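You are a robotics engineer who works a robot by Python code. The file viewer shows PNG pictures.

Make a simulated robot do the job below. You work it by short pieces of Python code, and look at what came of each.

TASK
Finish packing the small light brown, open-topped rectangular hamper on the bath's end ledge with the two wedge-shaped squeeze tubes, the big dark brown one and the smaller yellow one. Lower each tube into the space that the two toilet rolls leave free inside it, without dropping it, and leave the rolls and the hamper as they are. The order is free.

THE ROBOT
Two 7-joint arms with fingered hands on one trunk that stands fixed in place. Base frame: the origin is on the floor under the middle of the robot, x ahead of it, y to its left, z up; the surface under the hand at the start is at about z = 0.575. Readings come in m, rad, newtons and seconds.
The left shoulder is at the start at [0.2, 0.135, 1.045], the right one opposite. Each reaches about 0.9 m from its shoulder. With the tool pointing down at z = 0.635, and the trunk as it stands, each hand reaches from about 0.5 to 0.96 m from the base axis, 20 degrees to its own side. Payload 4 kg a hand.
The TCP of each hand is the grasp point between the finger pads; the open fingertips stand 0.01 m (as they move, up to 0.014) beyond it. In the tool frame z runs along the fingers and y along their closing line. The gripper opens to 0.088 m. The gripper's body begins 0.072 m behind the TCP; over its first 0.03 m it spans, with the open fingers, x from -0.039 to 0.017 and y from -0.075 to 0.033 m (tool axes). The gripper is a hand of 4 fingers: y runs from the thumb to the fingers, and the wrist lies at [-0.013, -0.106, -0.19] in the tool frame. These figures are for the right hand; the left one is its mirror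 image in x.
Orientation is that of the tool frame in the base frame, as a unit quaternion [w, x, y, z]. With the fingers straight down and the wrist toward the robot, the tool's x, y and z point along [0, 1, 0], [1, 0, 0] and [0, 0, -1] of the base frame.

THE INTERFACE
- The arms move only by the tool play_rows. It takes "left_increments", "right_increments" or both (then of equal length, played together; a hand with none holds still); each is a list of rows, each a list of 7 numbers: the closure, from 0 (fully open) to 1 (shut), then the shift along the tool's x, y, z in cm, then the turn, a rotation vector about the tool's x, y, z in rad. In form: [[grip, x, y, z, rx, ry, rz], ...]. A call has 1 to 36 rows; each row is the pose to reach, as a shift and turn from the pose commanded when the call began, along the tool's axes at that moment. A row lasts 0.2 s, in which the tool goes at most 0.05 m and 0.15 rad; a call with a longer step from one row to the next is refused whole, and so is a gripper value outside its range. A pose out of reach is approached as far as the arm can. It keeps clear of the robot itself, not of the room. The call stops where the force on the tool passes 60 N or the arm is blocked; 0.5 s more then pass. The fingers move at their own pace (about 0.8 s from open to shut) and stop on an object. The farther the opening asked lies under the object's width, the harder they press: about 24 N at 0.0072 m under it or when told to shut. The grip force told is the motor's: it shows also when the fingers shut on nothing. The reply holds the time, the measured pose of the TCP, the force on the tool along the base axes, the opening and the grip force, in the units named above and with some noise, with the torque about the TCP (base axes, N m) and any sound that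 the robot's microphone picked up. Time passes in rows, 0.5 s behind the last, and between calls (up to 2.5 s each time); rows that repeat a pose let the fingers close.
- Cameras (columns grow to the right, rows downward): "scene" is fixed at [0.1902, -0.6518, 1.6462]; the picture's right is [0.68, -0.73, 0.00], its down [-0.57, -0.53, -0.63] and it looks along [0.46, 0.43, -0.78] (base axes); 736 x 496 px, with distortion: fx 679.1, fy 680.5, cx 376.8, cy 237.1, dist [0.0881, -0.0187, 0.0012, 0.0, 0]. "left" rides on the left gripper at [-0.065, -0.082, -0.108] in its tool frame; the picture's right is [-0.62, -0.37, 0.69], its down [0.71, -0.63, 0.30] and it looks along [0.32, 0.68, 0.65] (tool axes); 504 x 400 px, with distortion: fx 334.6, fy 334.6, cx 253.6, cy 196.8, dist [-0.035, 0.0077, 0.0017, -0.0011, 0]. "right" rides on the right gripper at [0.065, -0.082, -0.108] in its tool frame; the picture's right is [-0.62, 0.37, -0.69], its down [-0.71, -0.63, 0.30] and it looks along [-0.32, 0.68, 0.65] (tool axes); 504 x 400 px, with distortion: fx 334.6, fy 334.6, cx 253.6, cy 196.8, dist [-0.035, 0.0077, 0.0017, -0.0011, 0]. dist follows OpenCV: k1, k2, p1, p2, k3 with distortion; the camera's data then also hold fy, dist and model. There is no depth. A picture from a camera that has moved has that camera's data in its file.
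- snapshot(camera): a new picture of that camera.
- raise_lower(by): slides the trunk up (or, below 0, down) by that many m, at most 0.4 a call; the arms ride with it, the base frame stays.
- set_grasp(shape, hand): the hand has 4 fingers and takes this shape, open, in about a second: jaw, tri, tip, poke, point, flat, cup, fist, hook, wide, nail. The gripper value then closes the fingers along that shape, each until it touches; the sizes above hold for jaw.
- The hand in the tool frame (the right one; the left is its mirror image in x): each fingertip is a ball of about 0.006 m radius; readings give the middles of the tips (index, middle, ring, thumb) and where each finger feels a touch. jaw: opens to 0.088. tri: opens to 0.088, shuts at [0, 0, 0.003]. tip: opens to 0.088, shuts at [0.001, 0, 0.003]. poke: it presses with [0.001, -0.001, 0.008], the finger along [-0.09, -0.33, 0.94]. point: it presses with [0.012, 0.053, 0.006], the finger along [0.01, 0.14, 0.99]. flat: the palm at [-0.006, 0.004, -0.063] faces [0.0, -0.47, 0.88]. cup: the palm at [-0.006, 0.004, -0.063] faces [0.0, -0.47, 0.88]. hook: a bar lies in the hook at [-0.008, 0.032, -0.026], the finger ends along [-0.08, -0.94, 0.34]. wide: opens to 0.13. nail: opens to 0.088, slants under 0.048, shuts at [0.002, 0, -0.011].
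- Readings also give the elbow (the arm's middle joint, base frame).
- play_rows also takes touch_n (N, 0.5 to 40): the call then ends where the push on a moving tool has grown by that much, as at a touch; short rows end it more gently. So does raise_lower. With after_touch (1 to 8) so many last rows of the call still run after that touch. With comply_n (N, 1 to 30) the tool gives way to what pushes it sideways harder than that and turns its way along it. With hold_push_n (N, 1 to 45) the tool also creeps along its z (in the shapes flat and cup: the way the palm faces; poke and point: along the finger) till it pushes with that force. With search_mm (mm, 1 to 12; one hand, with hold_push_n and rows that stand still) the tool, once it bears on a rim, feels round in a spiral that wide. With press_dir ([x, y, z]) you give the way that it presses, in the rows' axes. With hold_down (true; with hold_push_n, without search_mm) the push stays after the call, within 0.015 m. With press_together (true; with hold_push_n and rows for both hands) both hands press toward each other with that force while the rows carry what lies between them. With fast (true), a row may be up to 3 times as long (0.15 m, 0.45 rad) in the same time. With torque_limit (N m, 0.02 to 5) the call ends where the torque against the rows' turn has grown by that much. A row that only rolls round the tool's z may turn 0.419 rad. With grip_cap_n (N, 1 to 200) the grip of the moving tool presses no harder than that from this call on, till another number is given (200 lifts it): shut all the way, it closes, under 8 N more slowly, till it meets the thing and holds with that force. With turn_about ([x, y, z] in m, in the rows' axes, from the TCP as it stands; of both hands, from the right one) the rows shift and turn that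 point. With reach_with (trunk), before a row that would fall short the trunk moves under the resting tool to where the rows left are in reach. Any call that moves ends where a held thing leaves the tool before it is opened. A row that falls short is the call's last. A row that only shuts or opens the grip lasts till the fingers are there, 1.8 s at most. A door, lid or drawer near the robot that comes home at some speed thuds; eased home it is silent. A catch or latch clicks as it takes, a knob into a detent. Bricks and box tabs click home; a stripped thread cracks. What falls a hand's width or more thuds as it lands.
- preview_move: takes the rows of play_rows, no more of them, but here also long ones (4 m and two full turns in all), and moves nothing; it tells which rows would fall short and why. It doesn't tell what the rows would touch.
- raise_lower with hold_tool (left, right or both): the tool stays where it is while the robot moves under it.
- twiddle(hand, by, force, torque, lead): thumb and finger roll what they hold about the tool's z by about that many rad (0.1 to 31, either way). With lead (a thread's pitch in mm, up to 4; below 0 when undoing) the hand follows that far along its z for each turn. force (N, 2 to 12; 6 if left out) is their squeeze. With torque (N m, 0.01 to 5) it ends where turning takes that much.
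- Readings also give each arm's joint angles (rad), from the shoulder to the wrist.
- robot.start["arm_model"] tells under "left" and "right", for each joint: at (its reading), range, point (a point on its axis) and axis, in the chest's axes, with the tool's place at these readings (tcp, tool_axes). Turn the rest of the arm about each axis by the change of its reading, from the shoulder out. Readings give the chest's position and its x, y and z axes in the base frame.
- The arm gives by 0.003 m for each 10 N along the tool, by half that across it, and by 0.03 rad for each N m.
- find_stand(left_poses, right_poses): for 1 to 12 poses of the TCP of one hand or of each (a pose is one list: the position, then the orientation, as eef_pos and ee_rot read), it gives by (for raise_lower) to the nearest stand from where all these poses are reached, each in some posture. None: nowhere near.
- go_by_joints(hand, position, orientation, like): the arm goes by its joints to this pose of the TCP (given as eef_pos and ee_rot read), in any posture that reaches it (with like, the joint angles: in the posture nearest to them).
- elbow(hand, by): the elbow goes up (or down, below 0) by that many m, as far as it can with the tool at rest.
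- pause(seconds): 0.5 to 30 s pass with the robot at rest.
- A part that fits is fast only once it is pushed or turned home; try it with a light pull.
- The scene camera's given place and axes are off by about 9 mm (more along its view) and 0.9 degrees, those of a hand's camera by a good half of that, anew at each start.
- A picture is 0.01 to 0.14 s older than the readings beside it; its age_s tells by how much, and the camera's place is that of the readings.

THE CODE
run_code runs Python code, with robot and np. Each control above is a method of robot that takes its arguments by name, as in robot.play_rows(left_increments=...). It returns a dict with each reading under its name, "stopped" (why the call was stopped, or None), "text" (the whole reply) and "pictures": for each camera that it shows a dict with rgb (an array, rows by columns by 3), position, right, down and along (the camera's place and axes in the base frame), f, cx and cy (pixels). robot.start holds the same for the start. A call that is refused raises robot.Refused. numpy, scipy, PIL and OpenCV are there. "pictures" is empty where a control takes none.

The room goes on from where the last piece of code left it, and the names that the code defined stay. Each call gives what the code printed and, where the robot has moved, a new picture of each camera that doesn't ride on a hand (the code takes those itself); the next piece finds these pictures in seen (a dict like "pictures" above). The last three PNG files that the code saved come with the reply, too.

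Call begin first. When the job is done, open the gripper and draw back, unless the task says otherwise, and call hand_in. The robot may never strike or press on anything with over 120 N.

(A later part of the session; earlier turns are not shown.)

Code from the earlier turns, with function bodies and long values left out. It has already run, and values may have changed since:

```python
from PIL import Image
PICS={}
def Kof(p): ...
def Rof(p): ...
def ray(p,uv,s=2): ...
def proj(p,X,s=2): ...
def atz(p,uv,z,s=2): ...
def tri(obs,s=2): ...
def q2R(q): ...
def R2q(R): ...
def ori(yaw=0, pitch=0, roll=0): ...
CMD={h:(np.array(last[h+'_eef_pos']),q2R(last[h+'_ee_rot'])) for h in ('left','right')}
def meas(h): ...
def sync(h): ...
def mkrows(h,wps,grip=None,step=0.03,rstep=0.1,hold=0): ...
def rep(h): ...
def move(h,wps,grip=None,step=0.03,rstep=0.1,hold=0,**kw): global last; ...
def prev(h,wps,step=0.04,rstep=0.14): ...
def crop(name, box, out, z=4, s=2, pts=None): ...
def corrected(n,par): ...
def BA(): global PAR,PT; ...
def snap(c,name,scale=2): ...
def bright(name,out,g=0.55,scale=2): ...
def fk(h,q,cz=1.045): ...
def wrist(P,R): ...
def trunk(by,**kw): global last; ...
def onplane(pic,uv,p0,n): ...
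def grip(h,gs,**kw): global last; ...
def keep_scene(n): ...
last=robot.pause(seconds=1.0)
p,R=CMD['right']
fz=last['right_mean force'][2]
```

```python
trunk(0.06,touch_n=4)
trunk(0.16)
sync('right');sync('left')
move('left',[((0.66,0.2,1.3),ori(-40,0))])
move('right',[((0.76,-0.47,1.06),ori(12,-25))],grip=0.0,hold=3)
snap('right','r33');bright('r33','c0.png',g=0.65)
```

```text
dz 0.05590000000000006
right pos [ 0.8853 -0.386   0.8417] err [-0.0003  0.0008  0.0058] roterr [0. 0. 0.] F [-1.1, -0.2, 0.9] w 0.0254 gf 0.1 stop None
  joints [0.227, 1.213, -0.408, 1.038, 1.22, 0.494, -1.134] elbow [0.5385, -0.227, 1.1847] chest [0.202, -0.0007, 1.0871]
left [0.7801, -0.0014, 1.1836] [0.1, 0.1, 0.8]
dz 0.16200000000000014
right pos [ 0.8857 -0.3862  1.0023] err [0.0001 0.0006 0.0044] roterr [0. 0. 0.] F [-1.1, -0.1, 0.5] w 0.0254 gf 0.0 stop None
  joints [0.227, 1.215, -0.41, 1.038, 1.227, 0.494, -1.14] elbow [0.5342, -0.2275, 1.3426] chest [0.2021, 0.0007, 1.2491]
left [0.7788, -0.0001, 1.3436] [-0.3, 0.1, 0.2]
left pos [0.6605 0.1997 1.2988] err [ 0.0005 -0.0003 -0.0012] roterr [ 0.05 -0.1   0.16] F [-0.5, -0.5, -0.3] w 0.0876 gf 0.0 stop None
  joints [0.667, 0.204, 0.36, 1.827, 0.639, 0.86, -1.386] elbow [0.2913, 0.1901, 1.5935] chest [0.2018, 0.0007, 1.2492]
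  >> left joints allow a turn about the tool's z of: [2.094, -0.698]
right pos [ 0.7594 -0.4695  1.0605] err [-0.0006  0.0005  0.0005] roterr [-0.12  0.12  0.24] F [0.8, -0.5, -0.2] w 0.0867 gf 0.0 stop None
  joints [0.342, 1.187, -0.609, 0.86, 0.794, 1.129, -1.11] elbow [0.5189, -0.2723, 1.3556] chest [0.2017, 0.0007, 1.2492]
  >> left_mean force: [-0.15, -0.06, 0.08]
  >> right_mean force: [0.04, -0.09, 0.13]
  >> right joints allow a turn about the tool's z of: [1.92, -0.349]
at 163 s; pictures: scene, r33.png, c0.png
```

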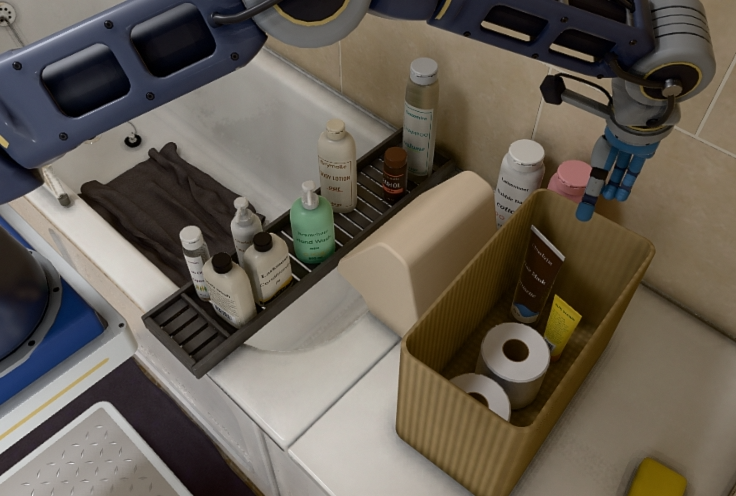

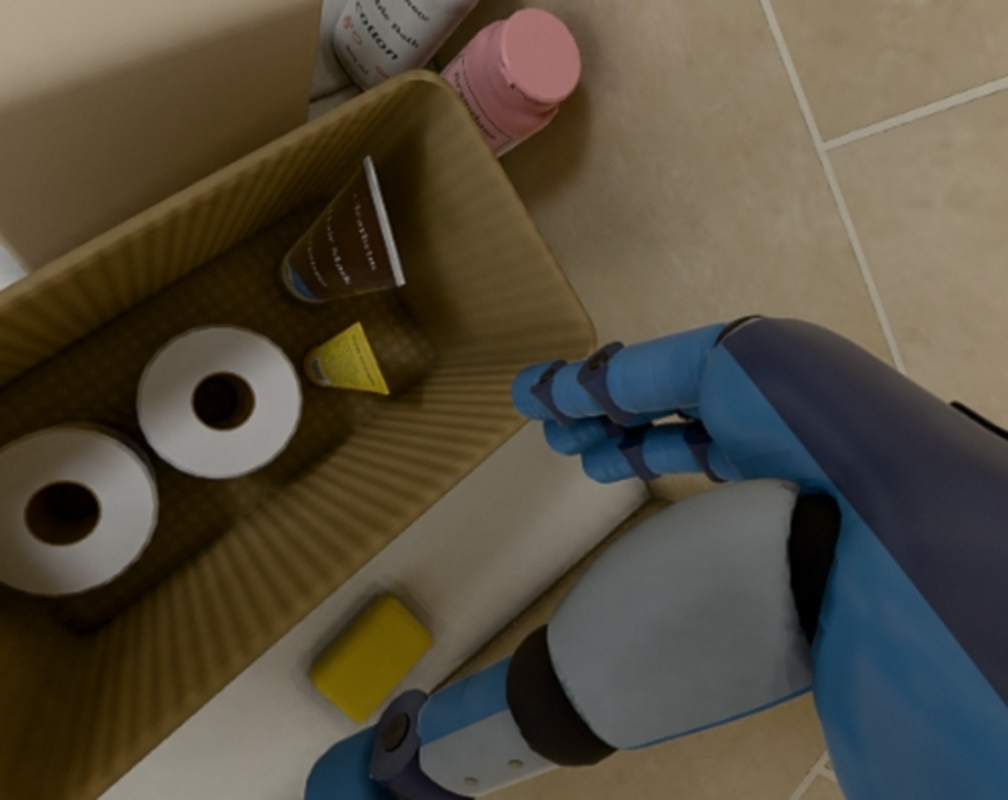

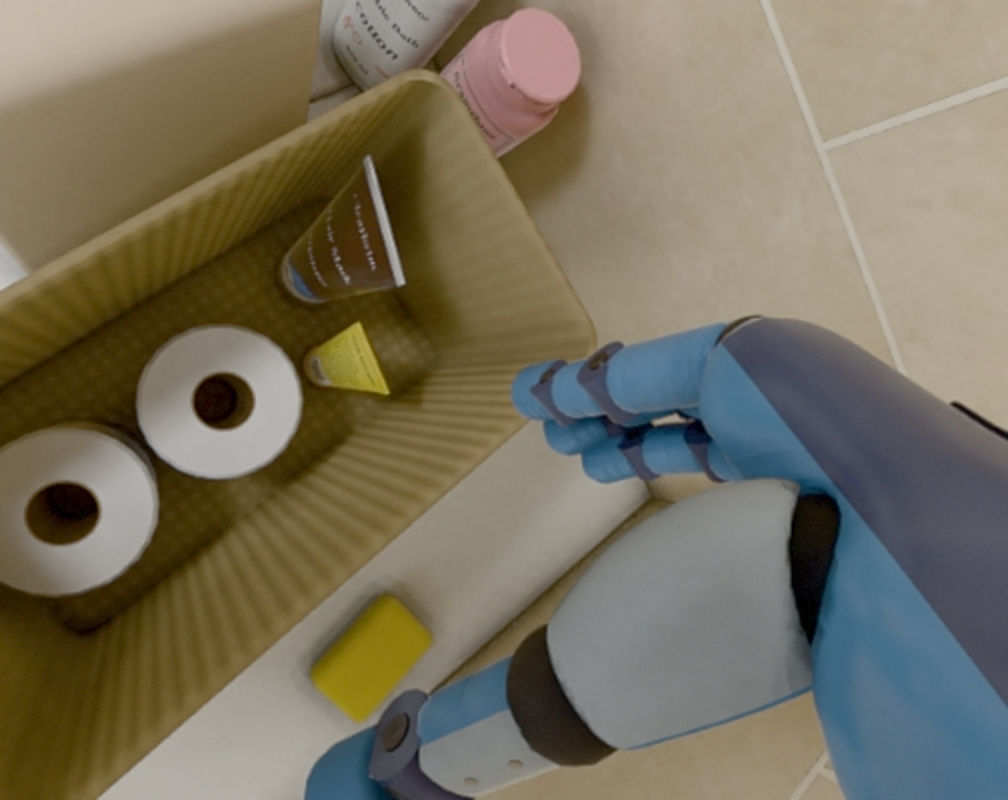

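```python
move('right',[((0.62,-0.30,1.25),ori(0,0))],hold=1)
last=robot.pause(seconds=2.0)
s=snap('scene','s34')
print('rolls now',atz(PICS['r33'],(223,401),PT['roll2'][2]),atz(PICS['r33'],(62,513),PT['roll1'][2]),'before',PT['roll2'],PT['roll1'])
a=PICS['s1']['rgb'].astype(float);b=s['rgb'].astype(float)
Image.fromarray(((a+b)/2).astype(np.uint8)).resize((1472,992),Image.LANCZOS).save('blend.png')
```

```text
right pos [ 0.6188 -0.3008  1.25  ] err [-0.0012 -0.0008  0.    ] roterr [-0.08 -0.24 -0.16] F [-0.2, 0.2, -0.1] w 0.0867 gf 0.1 stop None
  joints [-0.068, 0.154, -0.644, 2.1, 0.93, 0.518, -1.279] elbow [0.2847, -0.1507, 1.6015] chest [0.2019, -0.0, 1.2497]
  >> right joints allow a turn about the tool's z of: [0.175, -3.142]
rolls now [ 0.7622 -0.4382  0.6838] [ 0.6434 -0.4471  0.6913] before [ 0.7617 -0.438   0.6838] [ 0.6428 -0.4461  0.6913]
at 168 s; pictures: scene, s34.png, blend.png
```

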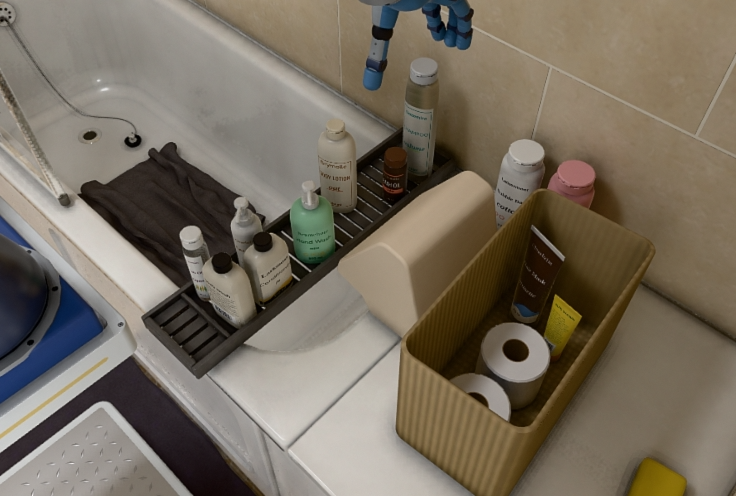

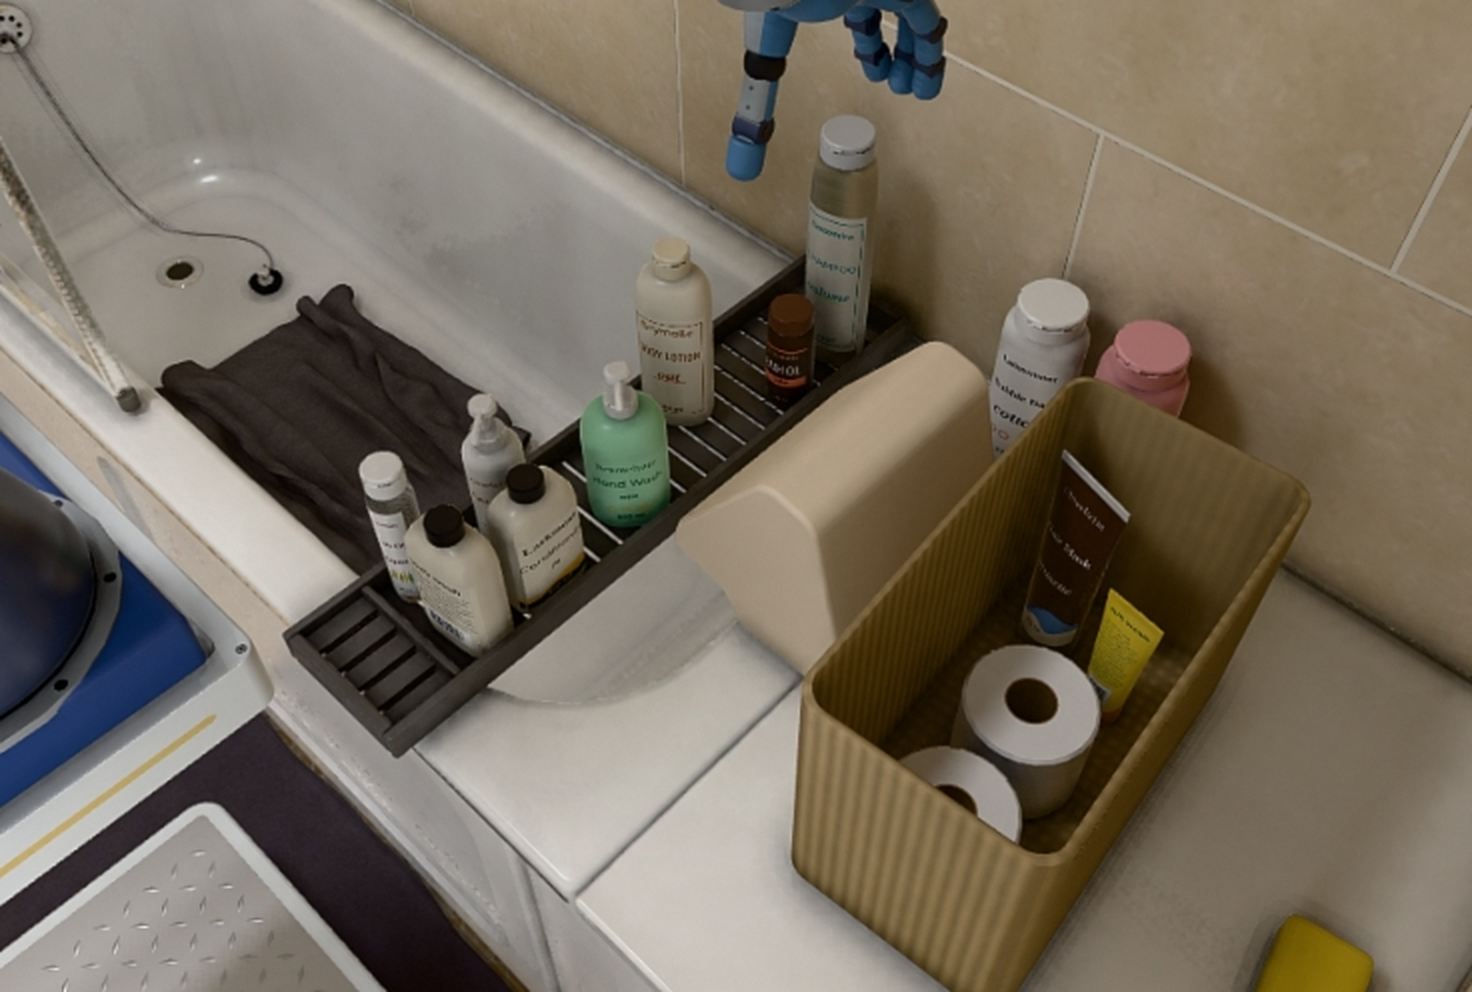

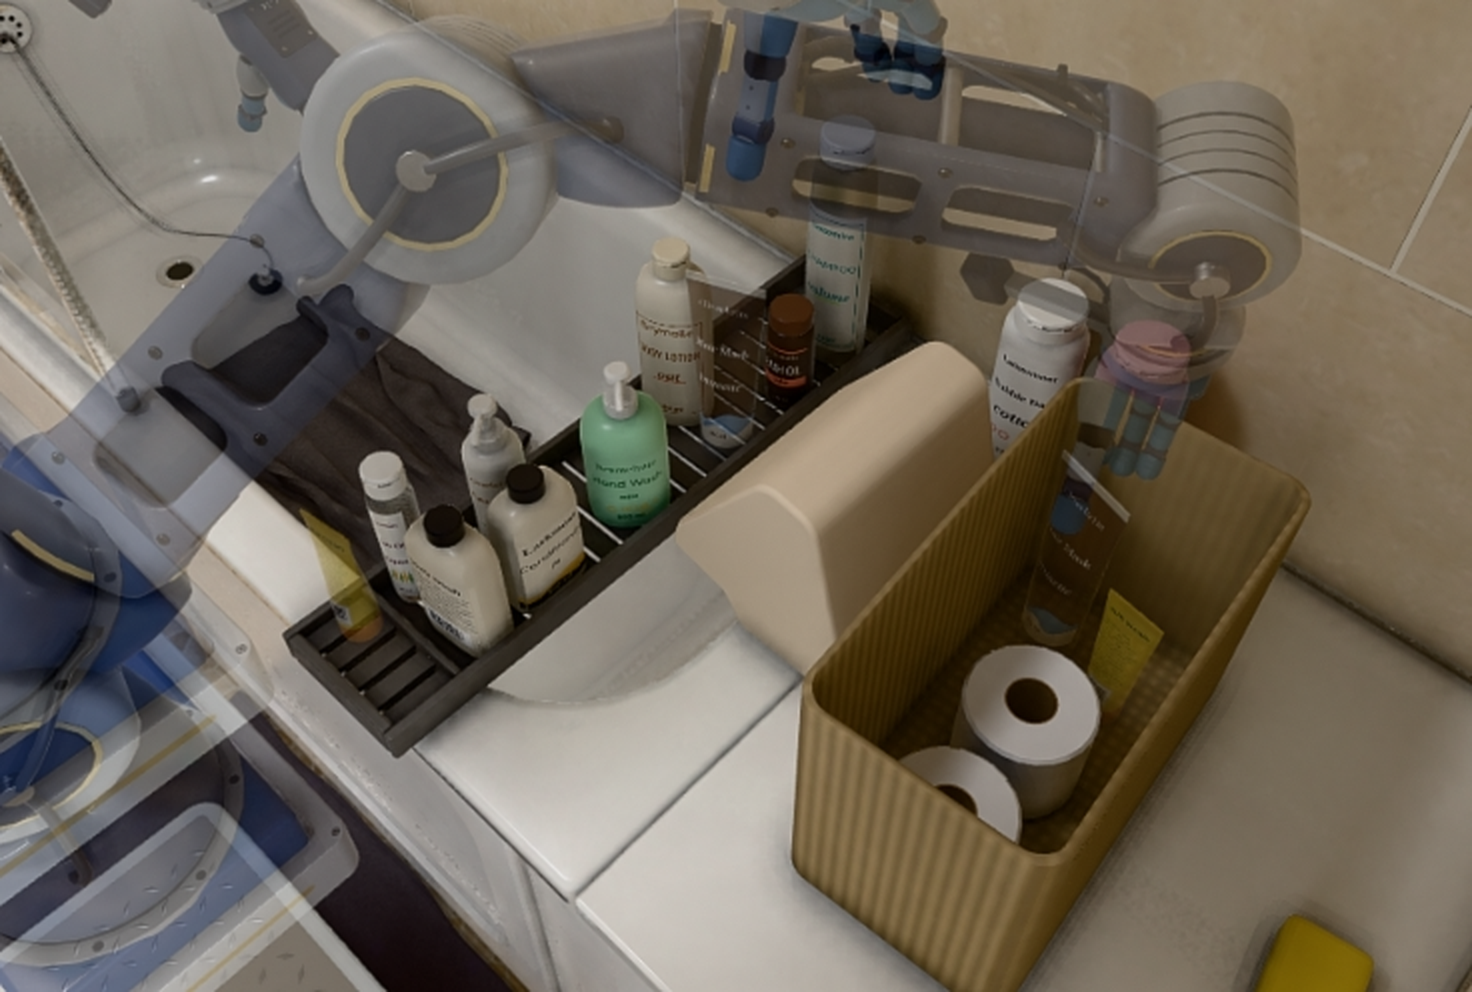

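Request:
hand_in()

```text
Handed in.
```

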